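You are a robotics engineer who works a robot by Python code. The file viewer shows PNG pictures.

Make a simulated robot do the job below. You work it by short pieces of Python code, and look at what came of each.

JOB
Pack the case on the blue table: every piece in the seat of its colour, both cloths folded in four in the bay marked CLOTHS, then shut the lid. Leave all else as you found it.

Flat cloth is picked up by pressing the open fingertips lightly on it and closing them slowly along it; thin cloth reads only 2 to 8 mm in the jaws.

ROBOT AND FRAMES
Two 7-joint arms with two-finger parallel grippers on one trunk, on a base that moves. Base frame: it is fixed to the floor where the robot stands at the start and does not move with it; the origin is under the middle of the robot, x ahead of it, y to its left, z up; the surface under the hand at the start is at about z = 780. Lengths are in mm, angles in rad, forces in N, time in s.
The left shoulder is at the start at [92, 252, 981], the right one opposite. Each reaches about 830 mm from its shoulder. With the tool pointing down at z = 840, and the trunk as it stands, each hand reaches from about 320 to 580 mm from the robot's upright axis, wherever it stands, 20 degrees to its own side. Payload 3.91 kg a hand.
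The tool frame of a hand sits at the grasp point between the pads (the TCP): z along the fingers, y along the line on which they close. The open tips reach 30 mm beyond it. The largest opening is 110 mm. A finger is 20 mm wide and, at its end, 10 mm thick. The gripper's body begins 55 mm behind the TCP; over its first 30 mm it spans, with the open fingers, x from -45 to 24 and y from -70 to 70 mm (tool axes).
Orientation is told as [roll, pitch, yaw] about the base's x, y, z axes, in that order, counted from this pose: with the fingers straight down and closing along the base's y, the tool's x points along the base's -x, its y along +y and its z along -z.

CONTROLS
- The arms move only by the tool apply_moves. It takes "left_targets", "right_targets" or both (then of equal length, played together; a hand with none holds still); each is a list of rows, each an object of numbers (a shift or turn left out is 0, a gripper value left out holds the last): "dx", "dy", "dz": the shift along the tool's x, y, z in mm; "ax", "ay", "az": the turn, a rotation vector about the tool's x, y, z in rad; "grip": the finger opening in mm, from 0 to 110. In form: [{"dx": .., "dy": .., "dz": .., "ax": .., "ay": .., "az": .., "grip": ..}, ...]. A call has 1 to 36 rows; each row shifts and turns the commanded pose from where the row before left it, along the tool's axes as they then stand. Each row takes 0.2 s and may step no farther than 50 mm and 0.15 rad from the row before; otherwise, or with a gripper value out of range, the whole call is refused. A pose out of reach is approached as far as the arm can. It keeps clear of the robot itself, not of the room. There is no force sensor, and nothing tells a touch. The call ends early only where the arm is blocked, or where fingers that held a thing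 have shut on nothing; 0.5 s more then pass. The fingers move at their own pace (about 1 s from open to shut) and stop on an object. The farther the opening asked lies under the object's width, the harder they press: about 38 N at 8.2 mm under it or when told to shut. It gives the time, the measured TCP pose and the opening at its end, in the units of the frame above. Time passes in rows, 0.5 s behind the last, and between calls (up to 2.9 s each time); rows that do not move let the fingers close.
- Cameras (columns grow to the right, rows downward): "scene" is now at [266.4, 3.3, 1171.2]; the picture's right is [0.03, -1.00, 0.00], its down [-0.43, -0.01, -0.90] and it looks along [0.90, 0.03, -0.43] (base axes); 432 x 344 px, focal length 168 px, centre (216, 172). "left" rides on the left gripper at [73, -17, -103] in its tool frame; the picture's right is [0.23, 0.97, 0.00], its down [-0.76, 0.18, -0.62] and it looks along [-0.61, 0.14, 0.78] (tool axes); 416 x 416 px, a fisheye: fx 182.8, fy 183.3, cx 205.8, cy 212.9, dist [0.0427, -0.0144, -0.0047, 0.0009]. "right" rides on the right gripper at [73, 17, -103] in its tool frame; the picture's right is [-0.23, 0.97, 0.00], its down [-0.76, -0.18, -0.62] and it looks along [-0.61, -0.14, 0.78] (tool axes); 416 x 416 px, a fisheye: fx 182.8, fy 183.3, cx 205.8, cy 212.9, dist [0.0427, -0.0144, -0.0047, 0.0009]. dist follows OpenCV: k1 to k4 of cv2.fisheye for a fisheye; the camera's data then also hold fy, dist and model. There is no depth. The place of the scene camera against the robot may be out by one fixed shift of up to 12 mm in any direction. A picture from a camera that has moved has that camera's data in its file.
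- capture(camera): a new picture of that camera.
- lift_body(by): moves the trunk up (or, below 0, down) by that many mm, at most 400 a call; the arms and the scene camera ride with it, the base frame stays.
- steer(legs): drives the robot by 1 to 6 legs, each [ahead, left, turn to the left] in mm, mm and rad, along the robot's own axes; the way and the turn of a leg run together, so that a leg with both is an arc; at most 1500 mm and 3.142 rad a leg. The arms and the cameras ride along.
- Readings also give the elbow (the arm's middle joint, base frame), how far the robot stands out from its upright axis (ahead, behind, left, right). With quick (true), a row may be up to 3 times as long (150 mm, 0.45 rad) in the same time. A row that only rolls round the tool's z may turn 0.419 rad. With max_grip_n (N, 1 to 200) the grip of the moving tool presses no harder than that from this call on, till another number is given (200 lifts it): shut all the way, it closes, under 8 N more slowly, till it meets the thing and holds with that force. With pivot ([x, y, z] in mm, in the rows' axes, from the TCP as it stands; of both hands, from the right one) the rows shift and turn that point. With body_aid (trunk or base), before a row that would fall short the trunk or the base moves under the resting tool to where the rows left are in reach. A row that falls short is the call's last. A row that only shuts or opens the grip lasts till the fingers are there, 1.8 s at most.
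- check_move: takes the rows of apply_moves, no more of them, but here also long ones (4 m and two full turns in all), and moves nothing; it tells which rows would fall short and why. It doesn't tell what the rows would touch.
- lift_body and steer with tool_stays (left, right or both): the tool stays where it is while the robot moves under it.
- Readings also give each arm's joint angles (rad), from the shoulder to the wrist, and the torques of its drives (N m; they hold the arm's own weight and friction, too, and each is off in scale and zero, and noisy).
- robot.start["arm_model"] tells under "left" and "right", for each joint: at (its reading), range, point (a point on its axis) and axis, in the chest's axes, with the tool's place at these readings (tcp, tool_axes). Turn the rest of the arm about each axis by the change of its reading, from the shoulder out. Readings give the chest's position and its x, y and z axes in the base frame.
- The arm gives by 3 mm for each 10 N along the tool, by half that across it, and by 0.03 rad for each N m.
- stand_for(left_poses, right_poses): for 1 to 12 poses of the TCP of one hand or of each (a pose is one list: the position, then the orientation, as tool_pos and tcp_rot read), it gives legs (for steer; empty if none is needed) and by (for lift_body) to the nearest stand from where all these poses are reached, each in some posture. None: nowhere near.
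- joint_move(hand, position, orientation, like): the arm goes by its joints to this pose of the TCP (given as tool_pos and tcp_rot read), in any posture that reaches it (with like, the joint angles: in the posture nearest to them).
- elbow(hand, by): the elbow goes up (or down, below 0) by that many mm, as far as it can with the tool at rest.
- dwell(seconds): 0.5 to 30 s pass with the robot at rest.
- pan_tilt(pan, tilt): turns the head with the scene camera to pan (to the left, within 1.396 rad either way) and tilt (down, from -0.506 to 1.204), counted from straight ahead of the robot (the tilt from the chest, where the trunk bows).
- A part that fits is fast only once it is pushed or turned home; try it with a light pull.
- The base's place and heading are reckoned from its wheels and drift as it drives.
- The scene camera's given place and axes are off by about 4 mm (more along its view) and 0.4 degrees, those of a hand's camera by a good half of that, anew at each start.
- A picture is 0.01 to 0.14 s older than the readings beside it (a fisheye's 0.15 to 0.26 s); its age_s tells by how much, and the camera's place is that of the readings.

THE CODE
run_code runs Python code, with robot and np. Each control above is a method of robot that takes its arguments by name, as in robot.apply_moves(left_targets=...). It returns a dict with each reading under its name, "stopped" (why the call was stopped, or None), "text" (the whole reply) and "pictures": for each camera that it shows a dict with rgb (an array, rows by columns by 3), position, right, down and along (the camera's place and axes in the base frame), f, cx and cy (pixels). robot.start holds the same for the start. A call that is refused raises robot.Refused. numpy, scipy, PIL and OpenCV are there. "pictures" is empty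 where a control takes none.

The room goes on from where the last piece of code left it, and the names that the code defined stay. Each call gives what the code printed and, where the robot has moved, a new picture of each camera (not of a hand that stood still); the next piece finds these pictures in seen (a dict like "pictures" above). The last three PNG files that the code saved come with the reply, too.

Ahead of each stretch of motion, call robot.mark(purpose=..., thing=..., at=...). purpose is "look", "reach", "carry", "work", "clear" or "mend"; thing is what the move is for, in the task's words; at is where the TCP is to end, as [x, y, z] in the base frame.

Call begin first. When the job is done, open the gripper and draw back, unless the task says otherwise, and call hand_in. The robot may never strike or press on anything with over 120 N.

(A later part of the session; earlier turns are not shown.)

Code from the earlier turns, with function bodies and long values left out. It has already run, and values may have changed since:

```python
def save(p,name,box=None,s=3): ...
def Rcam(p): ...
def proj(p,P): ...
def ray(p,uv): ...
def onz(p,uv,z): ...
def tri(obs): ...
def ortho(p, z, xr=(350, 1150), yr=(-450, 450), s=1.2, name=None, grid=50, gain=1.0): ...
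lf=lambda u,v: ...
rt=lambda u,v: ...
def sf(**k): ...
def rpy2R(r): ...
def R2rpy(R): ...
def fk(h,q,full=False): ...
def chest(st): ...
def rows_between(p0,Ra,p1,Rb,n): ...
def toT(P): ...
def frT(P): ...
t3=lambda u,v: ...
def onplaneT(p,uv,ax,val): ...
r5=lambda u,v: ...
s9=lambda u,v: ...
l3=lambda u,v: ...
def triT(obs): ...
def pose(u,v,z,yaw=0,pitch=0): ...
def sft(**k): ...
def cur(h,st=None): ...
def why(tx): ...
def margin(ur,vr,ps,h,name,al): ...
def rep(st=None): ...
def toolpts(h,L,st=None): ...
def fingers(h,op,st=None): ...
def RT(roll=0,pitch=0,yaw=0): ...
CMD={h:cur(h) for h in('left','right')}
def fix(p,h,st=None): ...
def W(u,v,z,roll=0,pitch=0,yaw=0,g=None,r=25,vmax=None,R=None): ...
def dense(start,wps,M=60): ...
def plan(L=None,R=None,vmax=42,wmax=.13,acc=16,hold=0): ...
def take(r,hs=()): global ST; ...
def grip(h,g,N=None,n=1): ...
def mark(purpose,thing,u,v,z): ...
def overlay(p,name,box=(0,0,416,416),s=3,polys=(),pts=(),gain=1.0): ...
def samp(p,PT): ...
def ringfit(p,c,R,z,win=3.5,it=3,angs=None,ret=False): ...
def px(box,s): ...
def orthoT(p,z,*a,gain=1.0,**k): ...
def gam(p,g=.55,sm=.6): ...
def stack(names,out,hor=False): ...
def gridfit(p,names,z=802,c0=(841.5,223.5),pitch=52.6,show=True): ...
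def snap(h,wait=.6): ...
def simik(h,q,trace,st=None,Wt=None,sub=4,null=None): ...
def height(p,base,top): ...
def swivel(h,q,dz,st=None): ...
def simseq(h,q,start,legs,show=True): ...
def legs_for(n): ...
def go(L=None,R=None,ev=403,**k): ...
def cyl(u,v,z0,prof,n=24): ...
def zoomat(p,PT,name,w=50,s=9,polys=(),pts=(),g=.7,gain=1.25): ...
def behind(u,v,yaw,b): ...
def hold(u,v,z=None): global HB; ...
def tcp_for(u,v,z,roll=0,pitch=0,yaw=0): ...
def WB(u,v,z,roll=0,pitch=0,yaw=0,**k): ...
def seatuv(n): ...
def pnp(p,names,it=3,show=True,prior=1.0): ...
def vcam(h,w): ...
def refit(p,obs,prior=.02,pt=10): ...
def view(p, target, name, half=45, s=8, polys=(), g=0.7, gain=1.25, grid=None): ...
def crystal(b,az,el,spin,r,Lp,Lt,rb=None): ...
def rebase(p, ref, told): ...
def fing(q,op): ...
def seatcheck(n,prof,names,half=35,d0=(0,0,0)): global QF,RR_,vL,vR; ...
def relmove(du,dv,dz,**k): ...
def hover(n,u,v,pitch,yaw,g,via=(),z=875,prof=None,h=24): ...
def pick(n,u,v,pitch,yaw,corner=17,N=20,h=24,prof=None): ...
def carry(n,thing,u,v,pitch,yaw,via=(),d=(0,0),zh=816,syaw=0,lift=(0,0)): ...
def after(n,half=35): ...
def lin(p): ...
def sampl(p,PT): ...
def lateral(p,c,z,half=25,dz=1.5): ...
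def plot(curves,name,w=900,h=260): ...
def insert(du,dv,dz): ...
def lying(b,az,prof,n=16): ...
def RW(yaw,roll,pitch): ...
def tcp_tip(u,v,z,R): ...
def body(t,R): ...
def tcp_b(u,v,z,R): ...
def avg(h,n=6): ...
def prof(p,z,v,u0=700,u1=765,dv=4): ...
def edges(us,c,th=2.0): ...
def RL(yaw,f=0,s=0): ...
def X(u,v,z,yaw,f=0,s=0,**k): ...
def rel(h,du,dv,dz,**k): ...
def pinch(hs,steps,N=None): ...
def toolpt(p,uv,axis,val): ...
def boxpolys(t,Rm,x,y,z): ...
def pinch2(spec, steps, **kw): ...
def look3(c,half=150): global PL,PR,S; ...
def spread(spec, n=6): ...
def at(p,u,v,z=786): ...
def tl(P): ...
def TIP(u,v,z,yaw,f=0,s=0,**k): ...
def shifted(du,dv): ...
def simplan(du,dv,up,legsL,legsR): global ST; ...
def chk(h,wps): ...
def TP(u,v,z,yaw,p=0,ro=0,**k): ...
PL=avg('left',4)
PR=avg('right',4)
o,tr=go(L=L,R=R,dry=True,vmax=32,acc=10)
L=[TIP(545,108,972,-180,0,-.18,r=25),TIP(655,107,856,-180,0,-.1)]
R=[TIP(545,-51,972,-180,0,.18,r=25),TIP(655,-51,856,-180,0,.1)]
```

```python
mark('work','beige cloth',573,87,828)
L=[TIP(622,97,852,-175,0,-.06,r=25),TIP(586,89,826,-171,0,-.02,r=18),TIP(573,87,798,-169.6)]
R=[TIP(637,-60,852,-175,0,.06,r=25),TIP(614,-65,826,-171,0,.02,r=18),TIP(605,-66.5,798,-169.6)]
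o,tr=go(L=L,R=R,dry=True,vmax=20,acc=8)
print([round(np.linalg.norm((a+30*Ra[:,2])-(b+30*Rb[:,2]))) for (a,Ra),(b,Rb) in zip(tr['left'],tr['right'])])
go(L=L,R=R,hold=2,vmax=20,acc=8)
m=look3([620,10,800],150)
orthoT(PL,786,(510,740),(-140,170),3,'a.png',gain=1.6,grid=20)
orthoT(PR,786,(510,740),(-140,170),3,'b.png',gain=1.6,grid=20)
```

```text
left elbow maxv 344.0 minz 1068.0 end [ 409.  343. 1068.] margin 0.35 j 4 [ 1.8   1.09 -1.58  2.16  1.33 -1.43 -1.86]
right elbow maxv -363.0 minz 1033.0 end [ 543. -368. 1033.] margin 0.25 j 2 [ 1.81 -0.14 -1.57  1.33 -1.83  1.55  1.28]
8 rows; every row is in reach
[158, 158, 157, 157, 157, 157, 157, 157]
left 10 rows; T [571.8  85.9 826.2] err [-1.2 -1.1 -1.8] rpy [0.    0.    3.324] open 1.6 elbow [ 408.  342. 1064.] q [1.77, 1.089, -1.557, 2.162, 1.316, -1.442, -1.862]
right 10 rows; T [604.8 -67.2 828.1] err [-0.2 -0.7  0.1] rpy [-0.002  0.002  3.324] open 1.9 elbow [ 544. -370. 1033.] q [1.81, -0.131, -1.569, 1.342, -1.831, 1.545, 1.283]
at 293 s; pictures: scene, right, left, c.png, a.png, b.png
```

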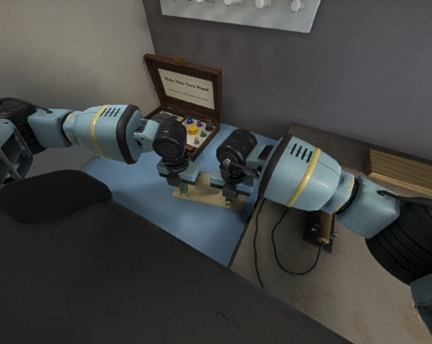

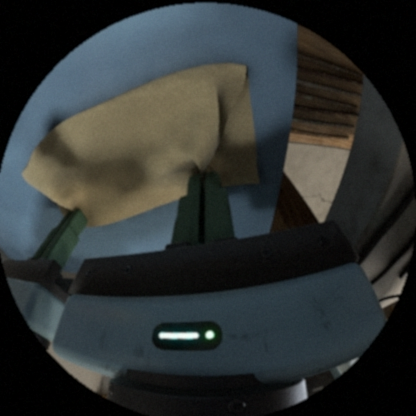

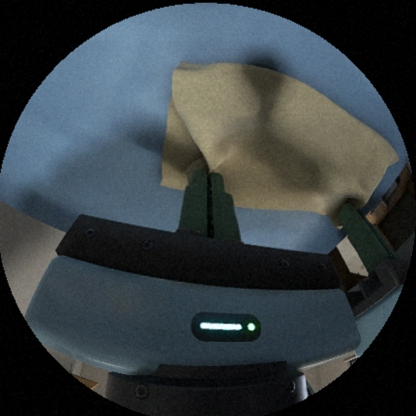

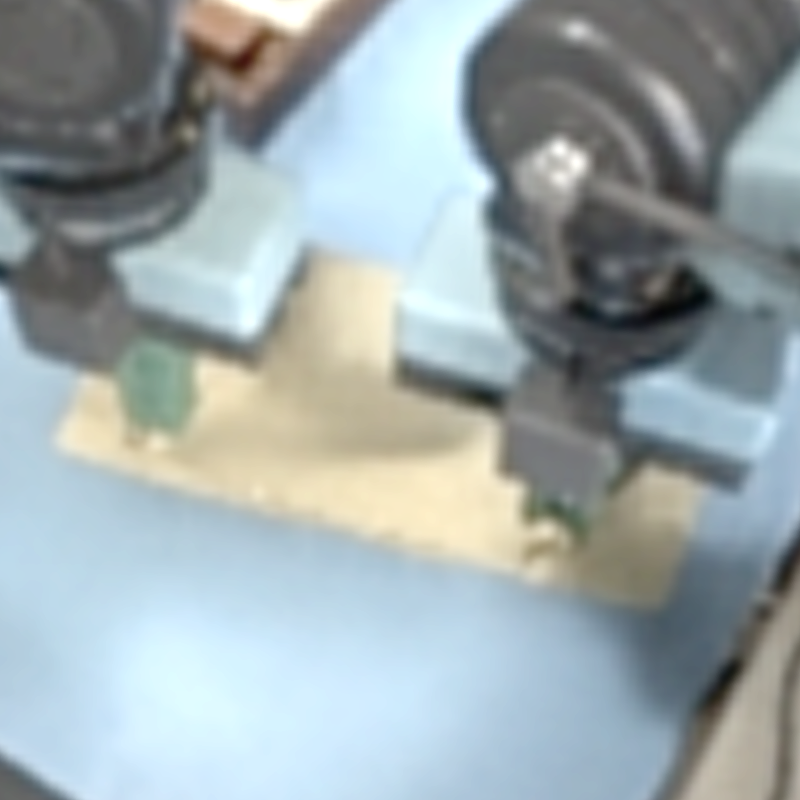

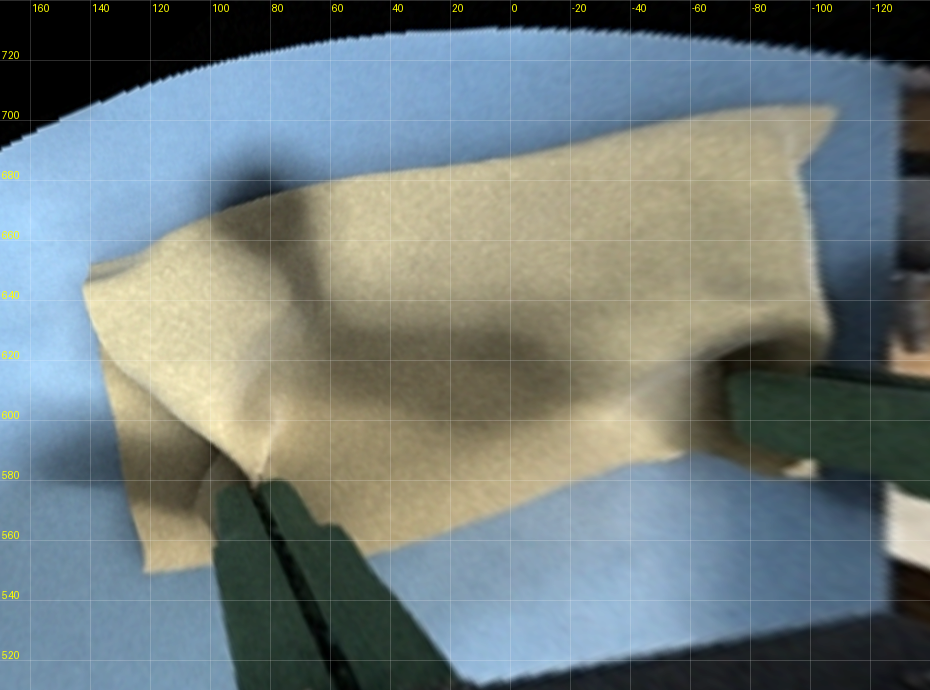

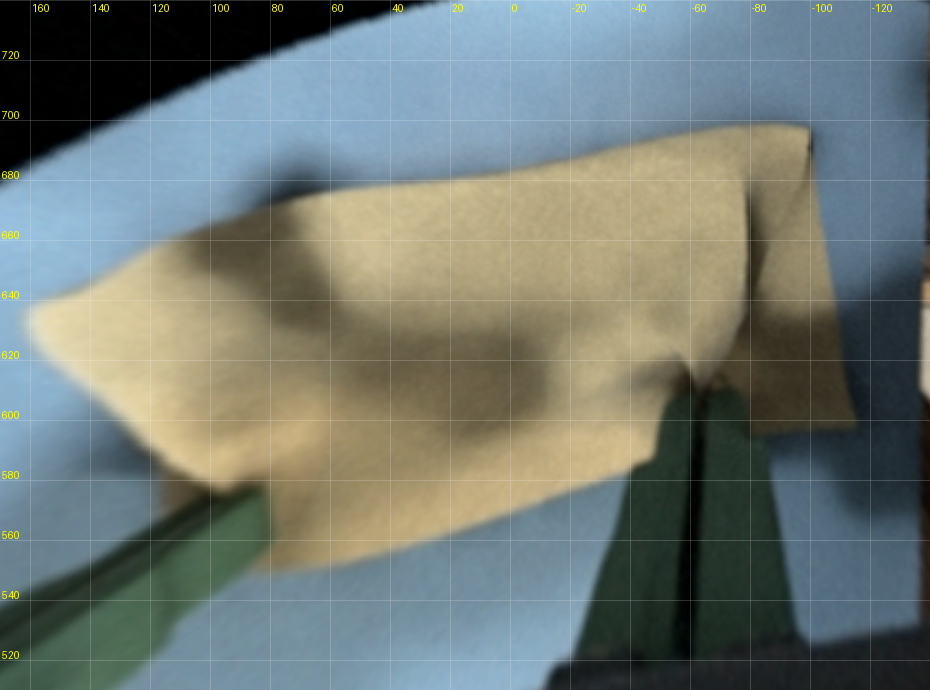

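```python
go(L=[X(573,87,812,-169.6)],R=[X(601,-67,809,-169.6)],acc=4,vmax=8,hold=1)
eL=toT(cur('left')[0])[2]; eR=toT(cur('right')[0])[2]
def spread2(spec,n=8,nz=2):
    out={}
    for h,(d,dz,g0,g1) in spec.items():
        rows=[]
        for i in range(n):
            dd=np.array(d,float)/n+[0,0,dz/nz if i<nz else 0]; dl=CMD[h][1].T@(frT(dd)-frT([0,0,0]))
            rows.append(dict(dx=float(dl[0]),dy=float(dl[1]),dz=float(dl[2])+1e-3,grip=float(g0+(g1-g0)*(i+1)/n)))
        out[h+'_targets']=rows
    r=robot.apply_moves(**out); take(r)
    for h,(d,dz,g0,g1) in spec.items():
        CMD[h]=(CMD[h][0]+frT(np.array(d,float)+[0,0,dz])-frT([0,0,0]),CMD[h][1]); print(h,'open',r[h+'_opening'],'T',toT(cur(h)[0]).round(1),'err',toT(cur(h)[0]-CMD[h][0]).round(1),r['stopped'],'t',r['time'])
spread2({'left':([-5.4,29.5,0],-1,2,34),'right':([0,0,0],-1.8,2,34)})
PL=avg('left',5); PR=avg('right',3)
orthoT(PL,786,(510,740),(-140,170),3,'a.png',gain=1.6,grid=20)
orthoT(PR,786,(510,740),(-140,170),3,'b.png',gain=1.6,grid=20)
```

```text
left 5 rows; T [571.7  85.4 813.7] err [-1.3 -1.6  1.7] rpy [0.    0.002 3.323] open 1.6 elbow [ 410.  341. 1062.] q [1.772, 1.08, -1.6, 2.147, 1.292, -1.405, -1.859]
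right 5 rows; T [600.3 -67.5 811.4] err [-0.7 -0.5  2.4] rpy [-0.002  0.005  3.325] open 1.9 elbow [ 541. -369. 1024.] q [1.784, -0.133, -1.592, 1.339, -1.854, 1.52, 1.288]
left open 33.6 T [566.9 112.5 813.7] err [-0.7 -4.   2.7] None t 296.3
right open 33.6 T [599.9 -67.4 809.4] err [-1.1 -0.4  2.2] None t 296.3
at 296 s; pictures: scene, right, left, a.png, b.png
```

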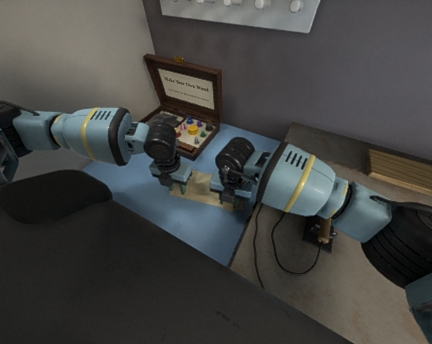

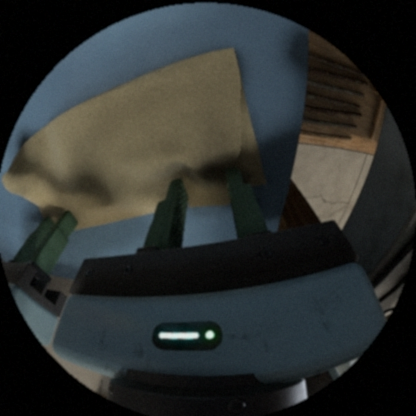

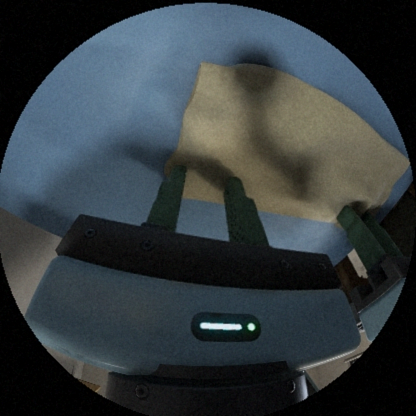

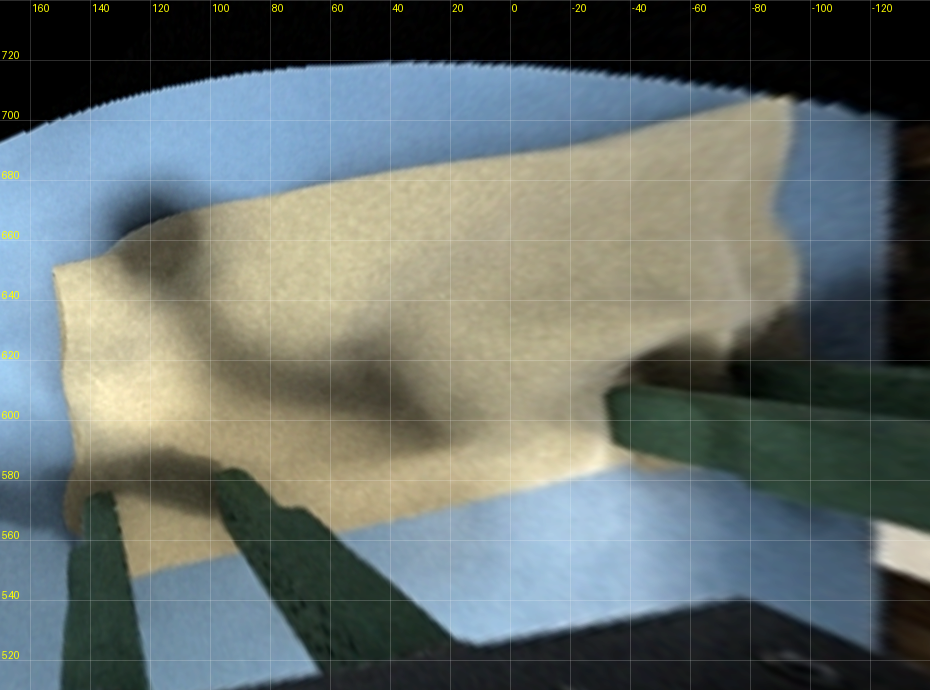

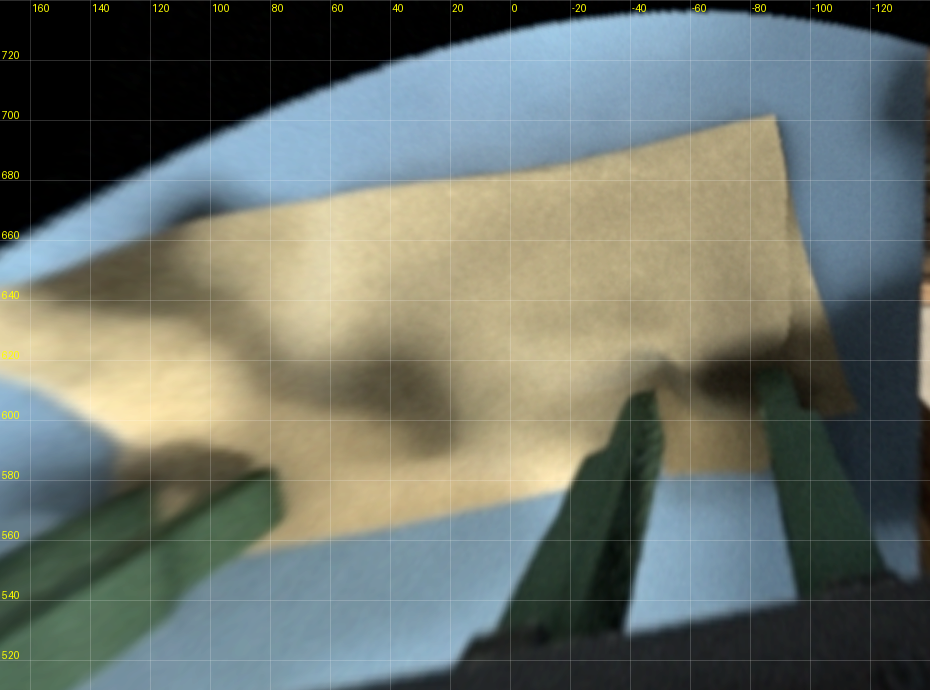

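```python
mark('reach','beige cloth',622,28,875)
L=[rel('left',0,0,35,r=15),X(622,28,878,-169,g=66)]
R=[rel('right',0,0,50,r=15),X(570,-135,975,-135,0,.1)]
go(L=L,R=R,dry=True)
go(L=L,R=R,hold=2)
PL=avg('left',8); PR=avg('right',4); S=avg('scene',3)
orthoT(PL,786,(510,740),(-140,180),3,'a.png',gain=1.6,grid=20)
orthoT(PR,786,(510,740),(-140,180),3,'b.png',gain=1.6,grid=20)
orthoT(S,786,(510,740),(-140,180),3,'c.png',gain=1.4,grid=20)
```

```text
left elbow maxv 357.0 minz 1071.0 end [ 469.  296. 1078.] margin 0.34 j 4 [ 1.9   0.87 -1.51  2.01  1.44 -1.55 -1.8 ]
right elbow maxv -369.0 minz 1029.0 end [ 561. -455. 1099.] margin 0.27 j 2 [ 2.    0.12 -1.36  1.78 -1.61  1.69  0.85]
8 rows; every row is in reach
left 10 rows; T [620.8  26.4 876.9] err [-1.2 -1.6 -1.1] rpy [-0.002  0.002  3.337] open 65.6 elbow [ 470.  295. 1078.] q [1.902, 0.864, -1.522, 2.016, 1.438, -1.548, -1.787]
right 10 rows; T [ 570.  -135.9  975.5] err [-0.  -0.9  0.5] rpy [-0.07   0.071 -2.357] open 33.6 elbow [ 561. -456. 1099.] q [1.997, 0.127, -1.353, 1.789, -1.604, 1.689, 0.853]
at 299 s; pictures: scene, right, left, a.png, b.png, c.png
```

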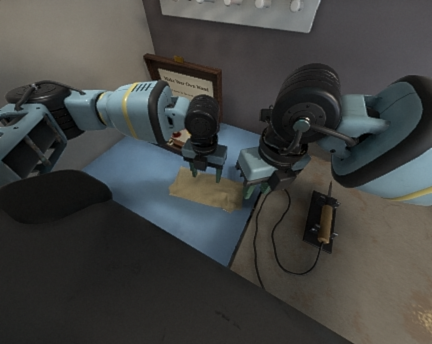

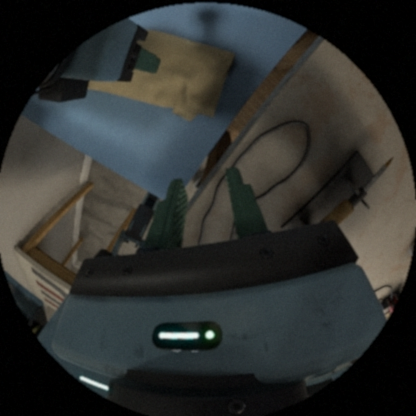

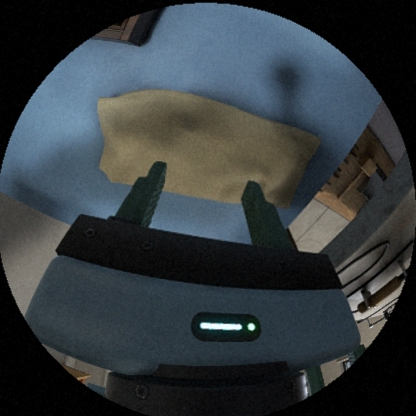

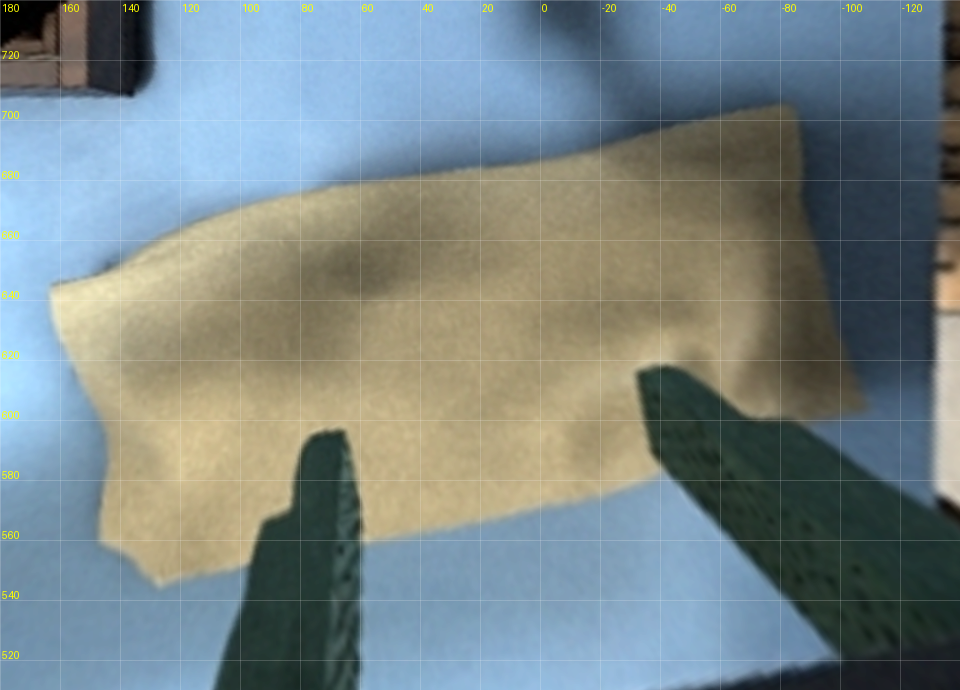

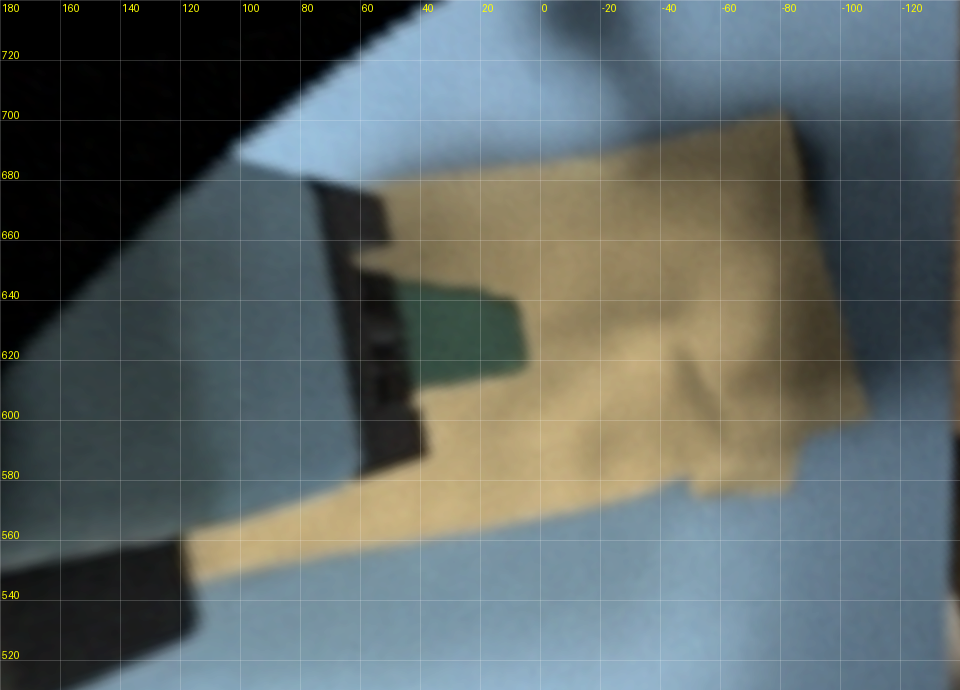

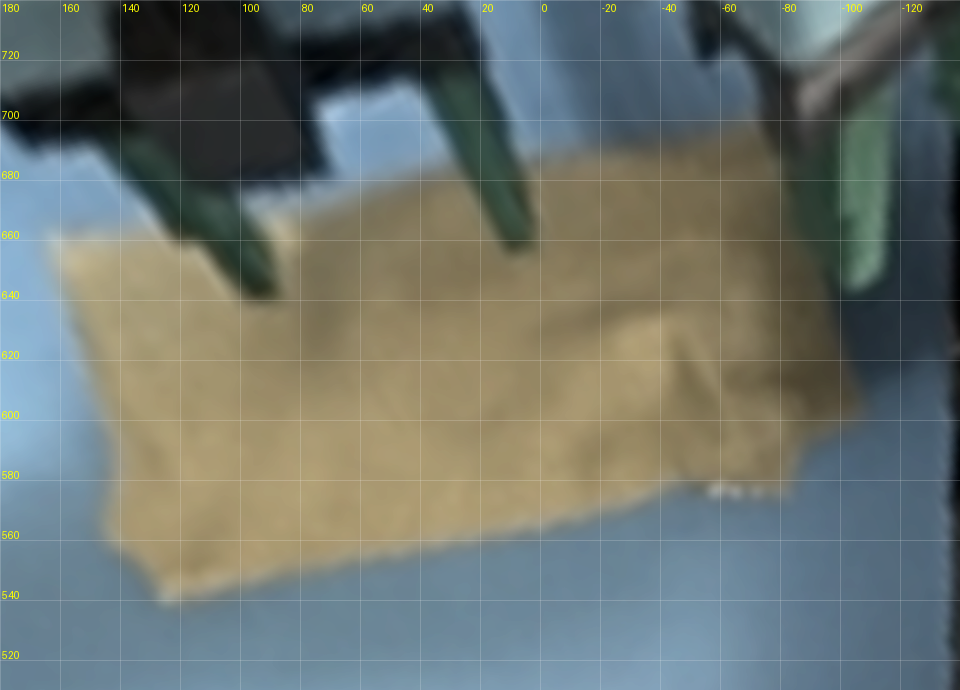

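```python
mark('mend','beige cloth',566,-68,850)
L=[X(605,0,872,-140,g=20,r=20),X(567,-62,850,-82,0,-.1)]
R=[X(545,-215,1015,-130,0,.08,g=50,r=30),X(515,-275,1030,-125,0,.05)]
go(L=L,R=R,dry=True)
go(L=L,R=R,hold=2)
PL=avg('left',8)
orthoT(PL,783,(530,680),(-140,10),6,'a.png',gain=1.7,grid=10)
view(PL,[590,-70,785],'b.png',half=50,s=8,g=.8,gain=1.6); print(toT(PL['position']))
```

```text
left elbow maxv 295.0 minz 1035.0 end [ 493.  257. 1035.] margin 0.37 j 4 [ 1.75  0.71 -1.47  2.14  1.33 -1.51 -0.01]
right elbow maxv -462.0 minz 1100.0 end [ 533. -577. 1122.] margin 0.18 j 6 [ 2.05  0.5  -1.19  2.21 -1.37  1.83  0.77]
14 rows; every row is in reach
left 16 rows; T [566.2 -63.8 848.6] err [-0.8 -1.8 -1.4] rpy [-0.014 -0.096 -1.428] open 19.5 elbow [ 494.  255. 1032.] q [1.749, 0.707, -1.464, 2.145, 1.323, -1.518, -0.002]
right 16 rows; T [ 515.  -275.8 1030.1] err [-0.  -0.8  0.1] rpy [-0.028  0.045 -2.179] open 49.6 elbow [ 526. -588. 1153.] q [2.171, 0.532, -1.311, 2.211, -1.321, 1.712, 0.74]
[539.349  15.256 944.4  ]
at 302 s; pictures: scene, right, left, a.png, b.png
```

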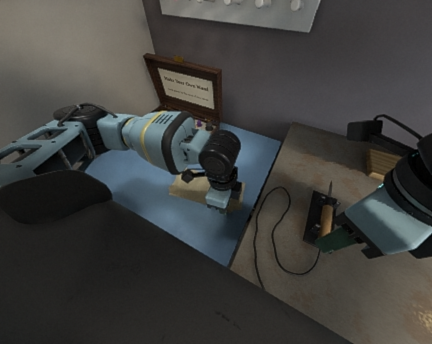

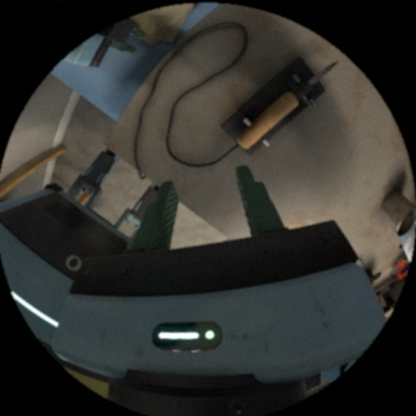

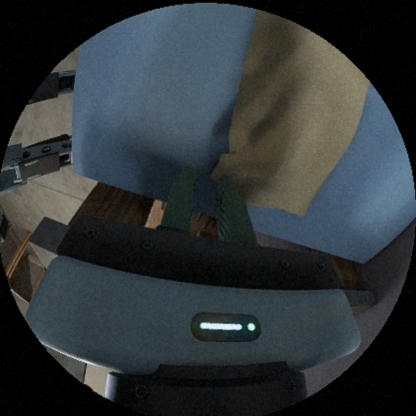

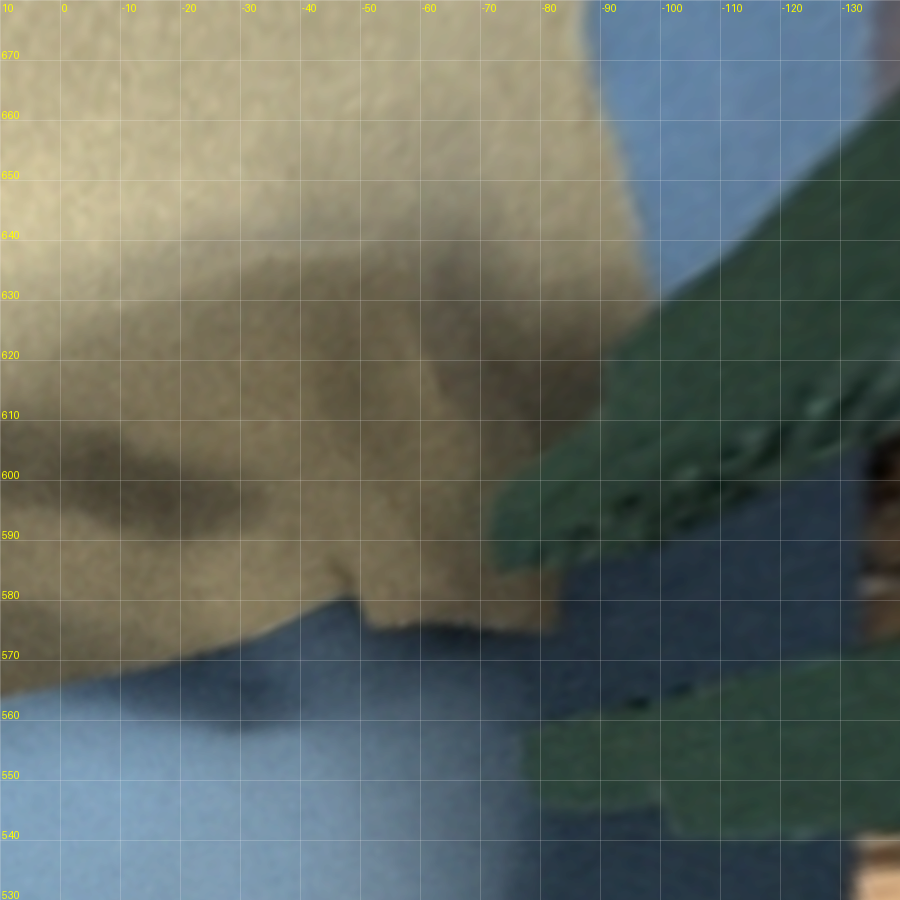

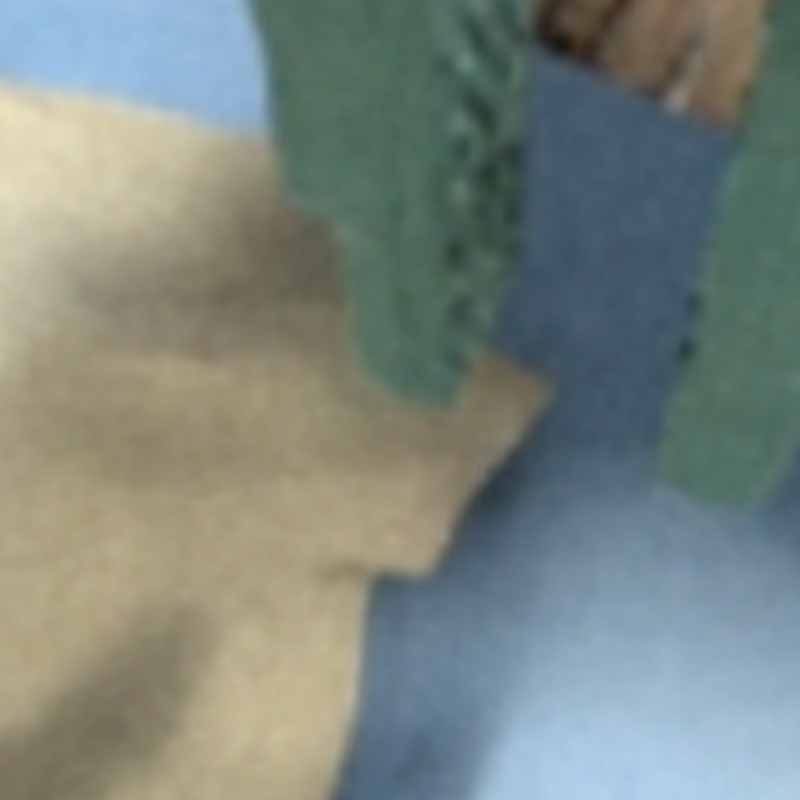

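```python
mark('mend','beige cloth',573,-98,813)
go(L=[X(568.3,-72,824,-82,0,-.2,r=3),X(568.3,-72.5,813,-82,0,-.2,vmax=5)],acc=8,hold=1)
e=toT(cur('left')[0]-CMD['left'][0])[2]
if e<.8: go(L=[rel('left',0,0,e-1.5)],acc=3,vmax=4)
go(L=[rel('left',6,-25,0)],acc=4,vmax=7,hold=1)
PL=avg('left',6)
orthoT(PL,783,(530,720),(-140,100),4,'a.png',gain=1.7,grid=20)
S=avg('scene',3); orthoT(S,786,(510,740),(-140,180),3,'c.png',gain=1.4,grid=20)
```

```text
left 7 rows; T [567.5 -73.9 815.1] err [-0.8 -1.4  2.1] rpy [-0.026 -0.199 -1.427] open 19.5 elbow [ 481.  260. 1009.] q [1.655, 0.726, -1.47, 2.112, 1.251, -1.381, -0.054]
left 6 rows; T [574.2 -98.3 815.1] err [-0.1 -0.8  2.1] rpy [-0.026 -0.197 -1.425] open 19.5 elbow [ 496.  238. 1005.] q [1.66, 0.644, -1.468, 2.063, 1.243, -1.398, -0.024]
at 305 s; pictures: scene, left, a.png, c.png
```

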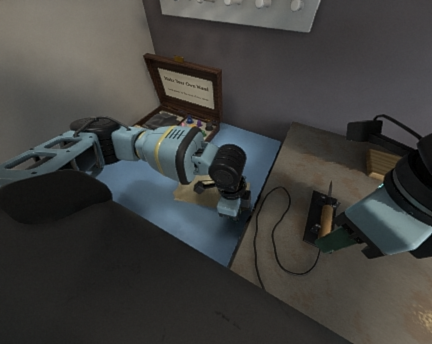

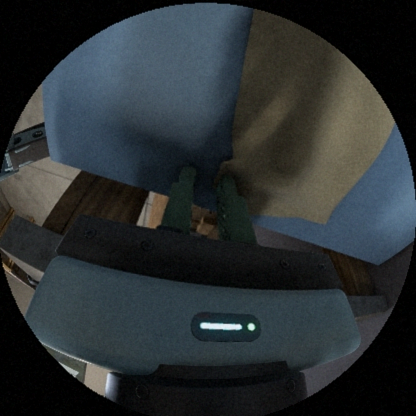

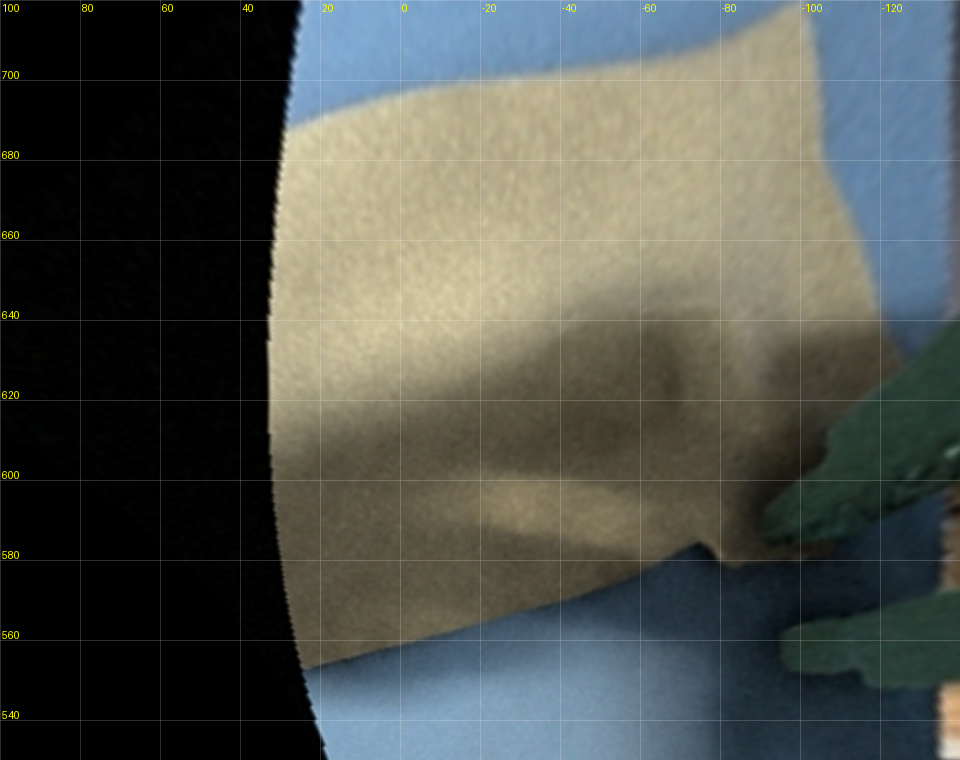

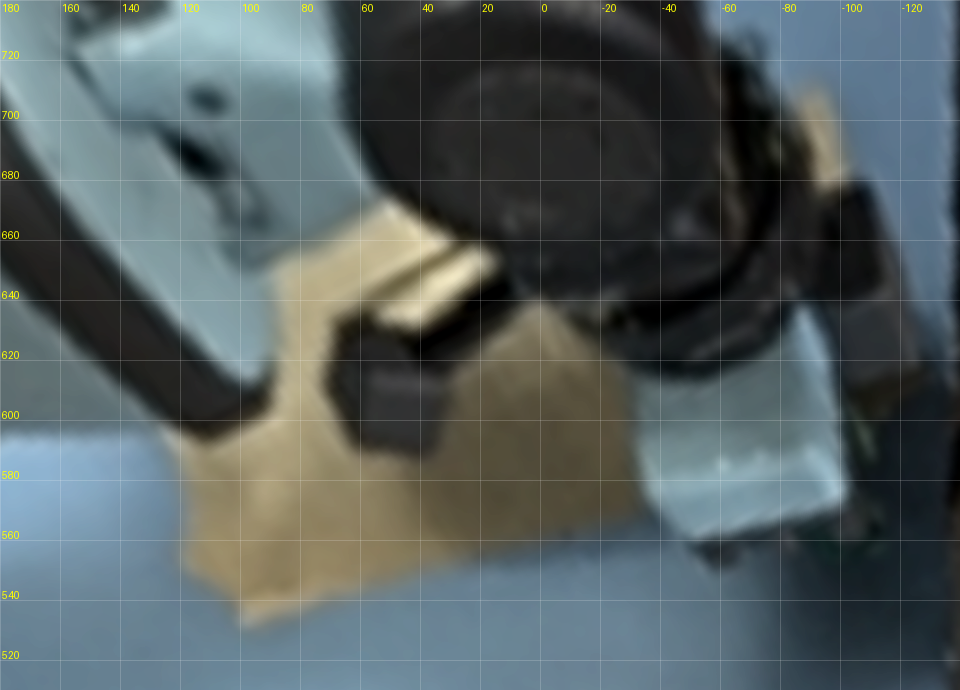

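```python
mark('mend','beige cloth',523,86,850)
L=[rel('left',0,3,32,r=15),X(545,20,872,-78,0,-.05,r=40),X(523,86,850,-75)]
R=[X(518,-270,1028,-122,0,.04,g=20,r=5),X(560,-165,995,-98,0,-.08,r=40),X(572,-95,880,-82,0,-.2)]
o,tr=go(L=L,R=R,dry=True)
print([round(np.linalg.norm((a-190*Ra[:,2])-(b-190*Rb[:,2]))) for (a,Ra),(b,Rb) in zip(tr['left'],tr['right'])])
go(L=L,R=R,hold=2)
PL=avg('left',8); PR=avg('right',6)
orthoT(PL,783,(490,640),(20,170),6,'a.png',gain=1.7,grid=10)
orthoT(PR,783,(540,690),(-150,0),6,'b.png',gain=1.7,grid=10)
view(PL,[550,100,785],'c.png',half=50,s=8,g=1,gain=1.9); print(toT(PL['position']))
```

```text
left elbow maxv 359.0 minz 1010.0 end [ 380.  359. 1064.] margin 0.16 j 4 [ 1.71  1.18 -1.45  2.36  1.32 -1.52 -0.13]
right elbow maxv -364.0 minz 1091.0 end [ 552. -364. 1091.] margin 0.24 j 6 [ 2.   -0.15 -1.65  1.46 -1.62  1.7  -0.11]
10 rows; every row is in reach
[310, 285, 263, 242, 223, 201, 180, 164, 156, 154]
left 12 rows; T [521.8  84.6 848.3] err [-1.2 -1.4 -1.7] rpy [ 0.     0.003 -1.305] open 19.5 elbow [ 383.  359. 1066.] q [1.716, 1.175, -1.473, 2.358, 1.312, -1.51, -0.11]
right 12 rows; T [571.4 -96.1 879.4] err [-0.6 -1.1 -0.6] rpy [-0.03  -0.195 -1.427] open 19.8 elbow [ 553. -365. 1101.] q [2.032, -0.147, -1.686, 1.466, -1.587, 1.655, -0.105]
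[486.578 149.852 951.517]
at 307 s; pictures: scene, right, left, a.png, b.png, c.png
```

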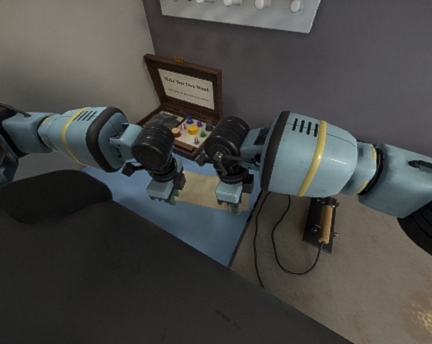

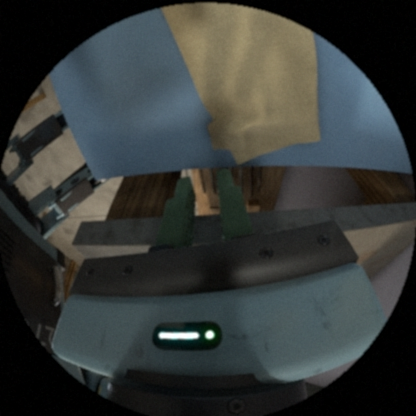

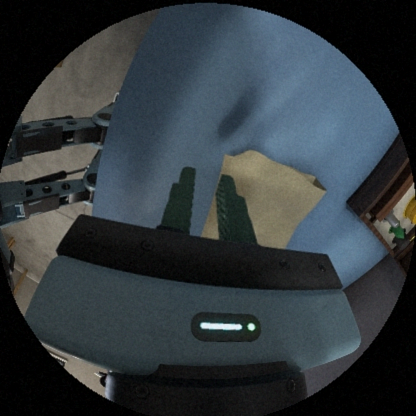

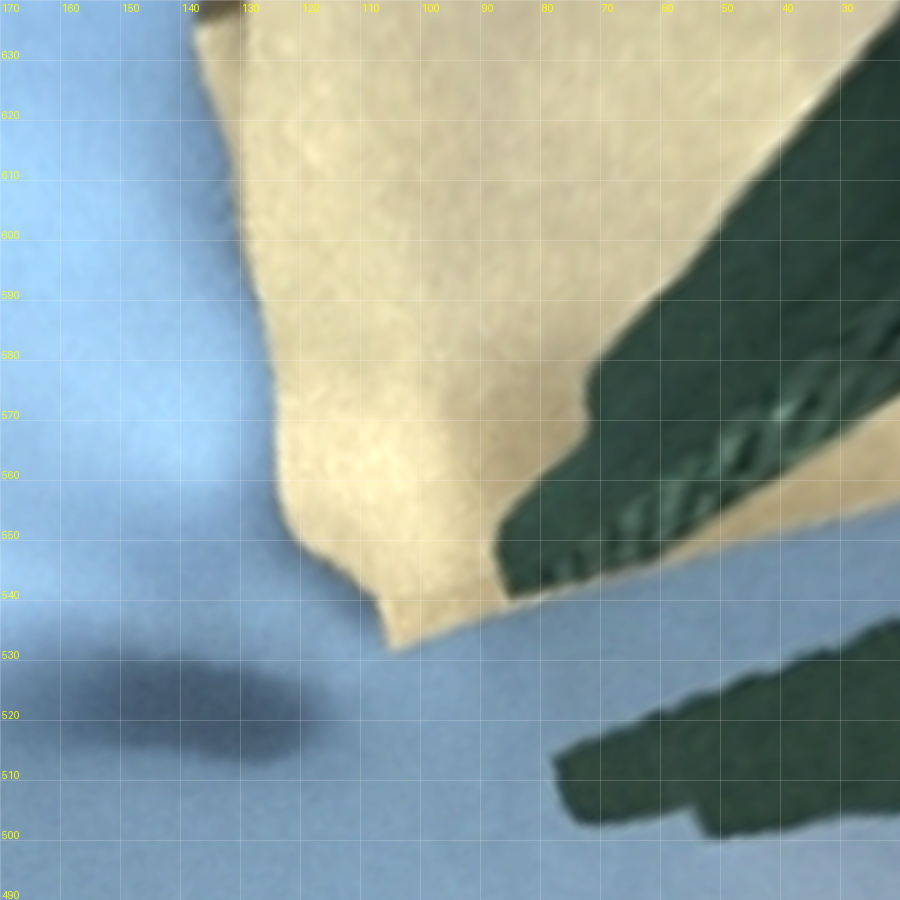

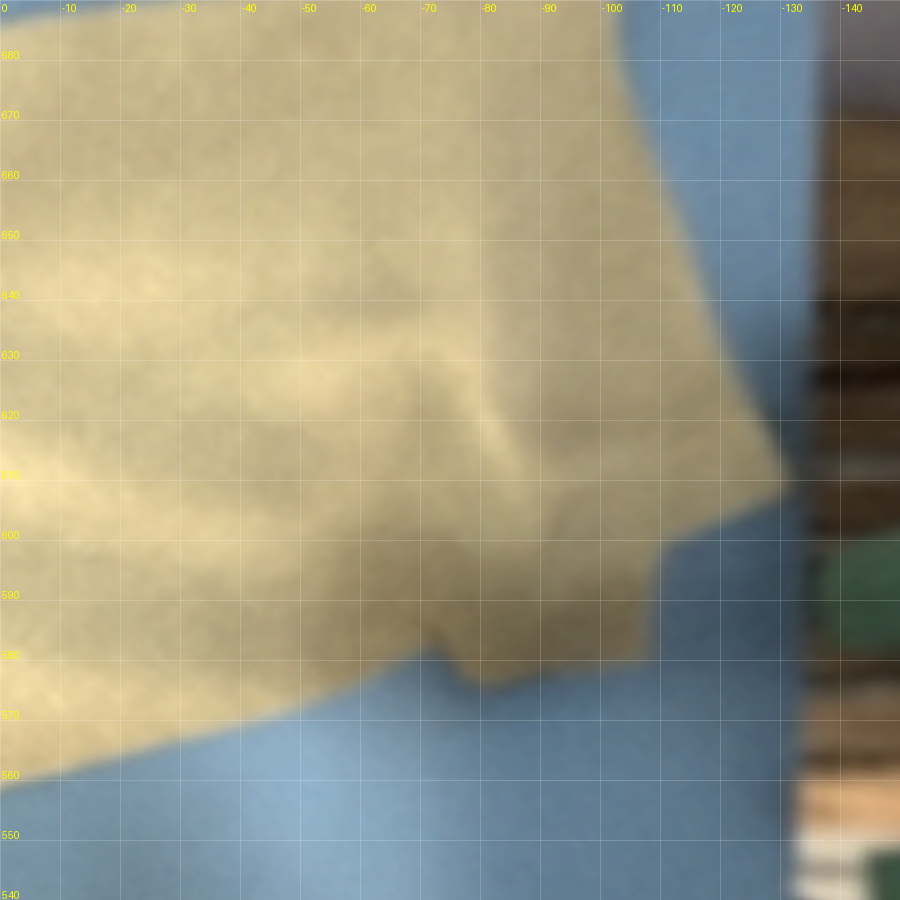

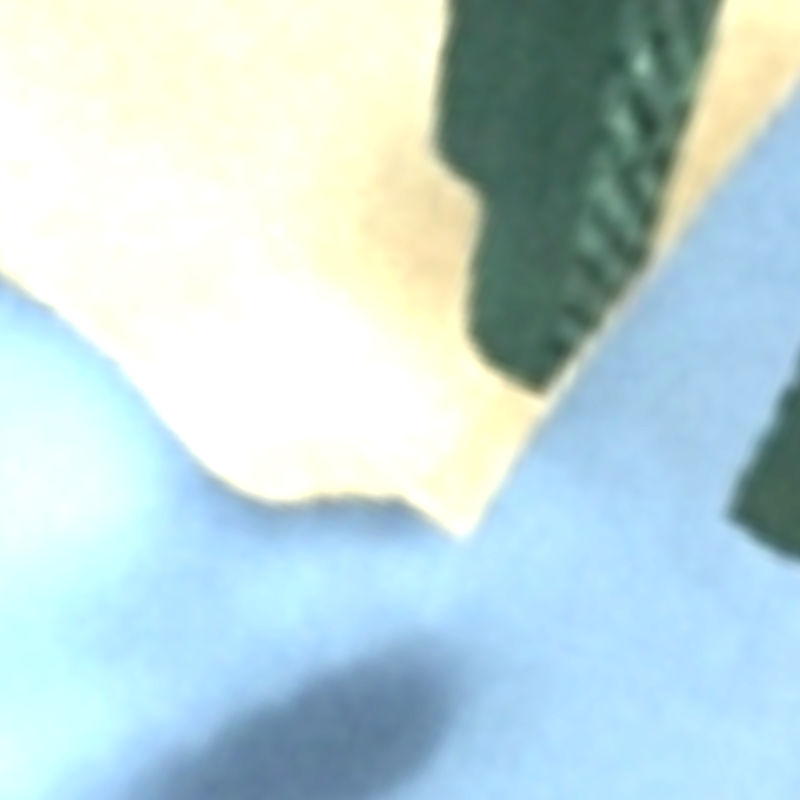

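```python
L=[X(530,84,822,-75,r=3),X(530,84,811.3,-75,vmax=5)]
R=[X(570.8,-97.5,822,-82,0,-.2,r=3),X(570.8,-97.5,808.5,-82,0,-.2,vmax=5)]
go(L=L,R=R,acc=10,hold=1)
go(L=[rel('left',-6.5,23,0)],R=[rel('right',5,0,0)],acc=4,vmax=7,hold=1)
PL=avg('left',5); PR=avg('right',6)
orthoT(PR,783,(540,690),(-150,0),6,'b.png',gain=1.7,grid=10)
S=avg('scene',3); orthoT(S,786,(510,740),(-140,180),3,'c.png',gain=1.4,grid=20)
```

```text
left 8 rows; T [529.1  82.1 813. ] err [-0.9 -1.9  1.7] rpy [ 0.005  0.005 -1.304] open 19.5 elbow [ 388.  351. 1050.] q [1.646, 1.136, -1.508, 2.295, 1.218, -1.454, -0.12]
right 8 rows; T [570.9 -98.4 811. ] err [ 0.1 -0.9  2.5] rpy [-0.025 -0.196 -1.428] open 19.8 elbow [ 548. -362. 1064.] q [1.923, -0.159, -1.785, 1.417, -1.682, 1.557, -0.115]
left 6 rows; T [522.3 103.1 812.9] err [-1.2 -3.9  1.6] rpy [ 0.008 -0.002 -1.31 ] open 19.5 elbow [ 365.  363. 1058.] q [1.632, 1.216, -1.503, 2.313, 1.218, -1.419, -0.183]
right 6 rows; T [574.2 -97.3 811. ] err [-1.6  0.2  2.5] rpy [-0.027 -0.19  -1.423] open 19.5 elbow [ 547. -361. 1064.] q [1.923, -0.162, -1.784, 1.403, -1.681, 1.555, -0.133]
at 310 s; pictures: scene, right, left, b.png, c.png
```

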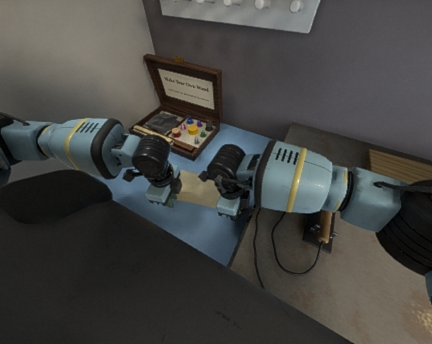

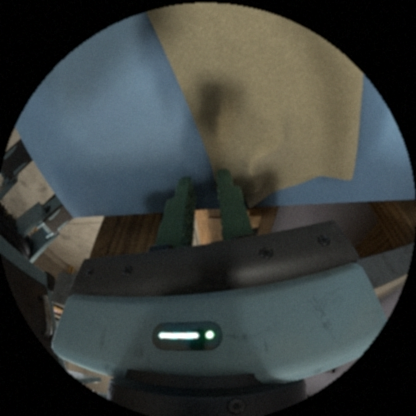

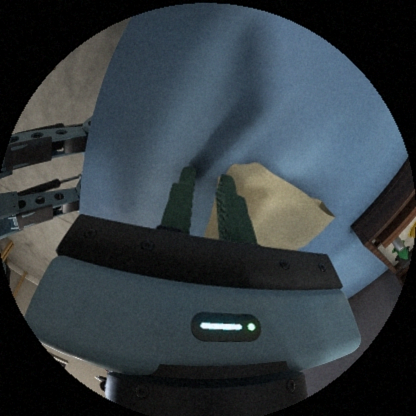

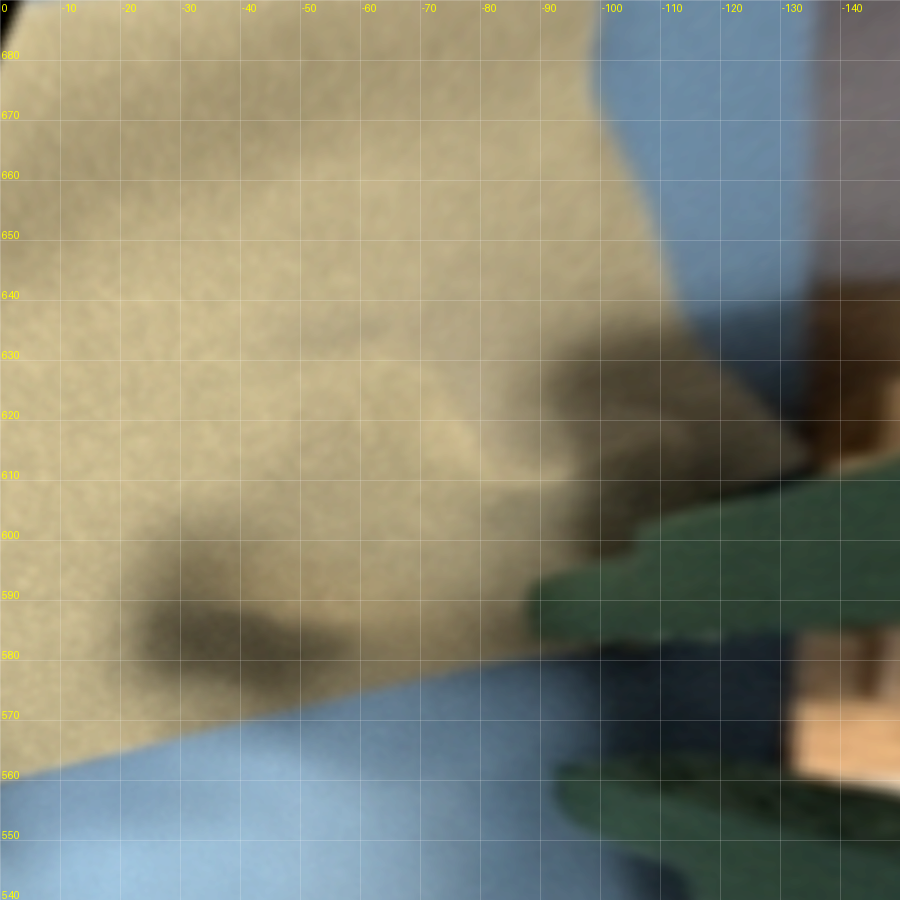

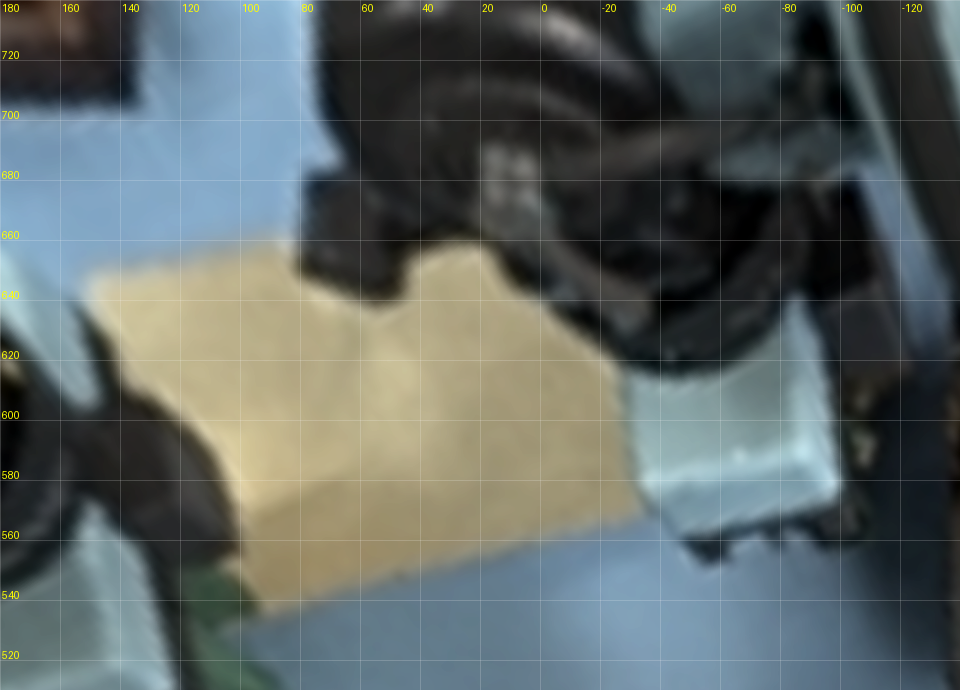

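```python
mark('reach','beige cloth',615,14,878)
L=[rel('left',0,0,35,r=15),X(570,70,875,-120,g=66,r=30),X(615,14,880,-166)]
R=[rel('right',0,4,60,r=15),X(555,-175,1000,-100,0,-.05,g=50,r=40),X(515,-275,1030,-120,0,.05)]
o,tr=go(L=L,R=R,dry=True)
print([round(np.linalg.norm((a-190*Ra[:,2])-(b-190*Rb[:,2]))) for (a,Ra),(b,Rb) in zip(tr['left'],tr['right'])])
go(L=L,R=R,hold=2)
PL=avg('left',8); S=avg('scene',3)
orthoT(PL,784,(500,740),(-150,170),3,'a.png',gain=1.6,grid=20)
orthoT(S,784,(500,740),(-150,170),3,'c.png',gain=1.4,grid=20)
```

```text
left elbow maxv 366.0 minz 1062.0 end [ 474.  288. 1071.] margin 0.18 j 4 [ 1.86  0.84 -1.47  2.03  1.43 -1.58 -1.71]
right elbow maxv -360.0 minz 1071.0 end [ 523. -588. 1166.] margin 0.24 j 2 [ 2.21  0.54 -1.36  2.2  -1.31  1.67  0.64]
16 rows; every row is in reach
[174, 171, 180, 193, 207, 223, 241, 259, 274, 285, 298, 311, 324, 337, 345, 349]
left 18 rows; T [614.1  12.2 878.2] err [-0.9 -1.8 -1.8] rpy [-0.002  0.     3.389] open 65.6 elbow [ 476.  288. 1071.] q [1.873, 0.834, -1.485, 2.033, 1.426, -1.578, -1.691]
right 18 rows; T [ 514.6 -276.9 1030.6] err [-0.4 -1.9  0.6] rpy [-0.023  0.045 -2.093] open 49.6 elbow [ 521. -591. 1168.] q [2.222, 0.546, -1.368, 2.213, -1.304, 1.665, 0.642]
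at 314 s; pictures: scene, right, left, a.png, c.png
```

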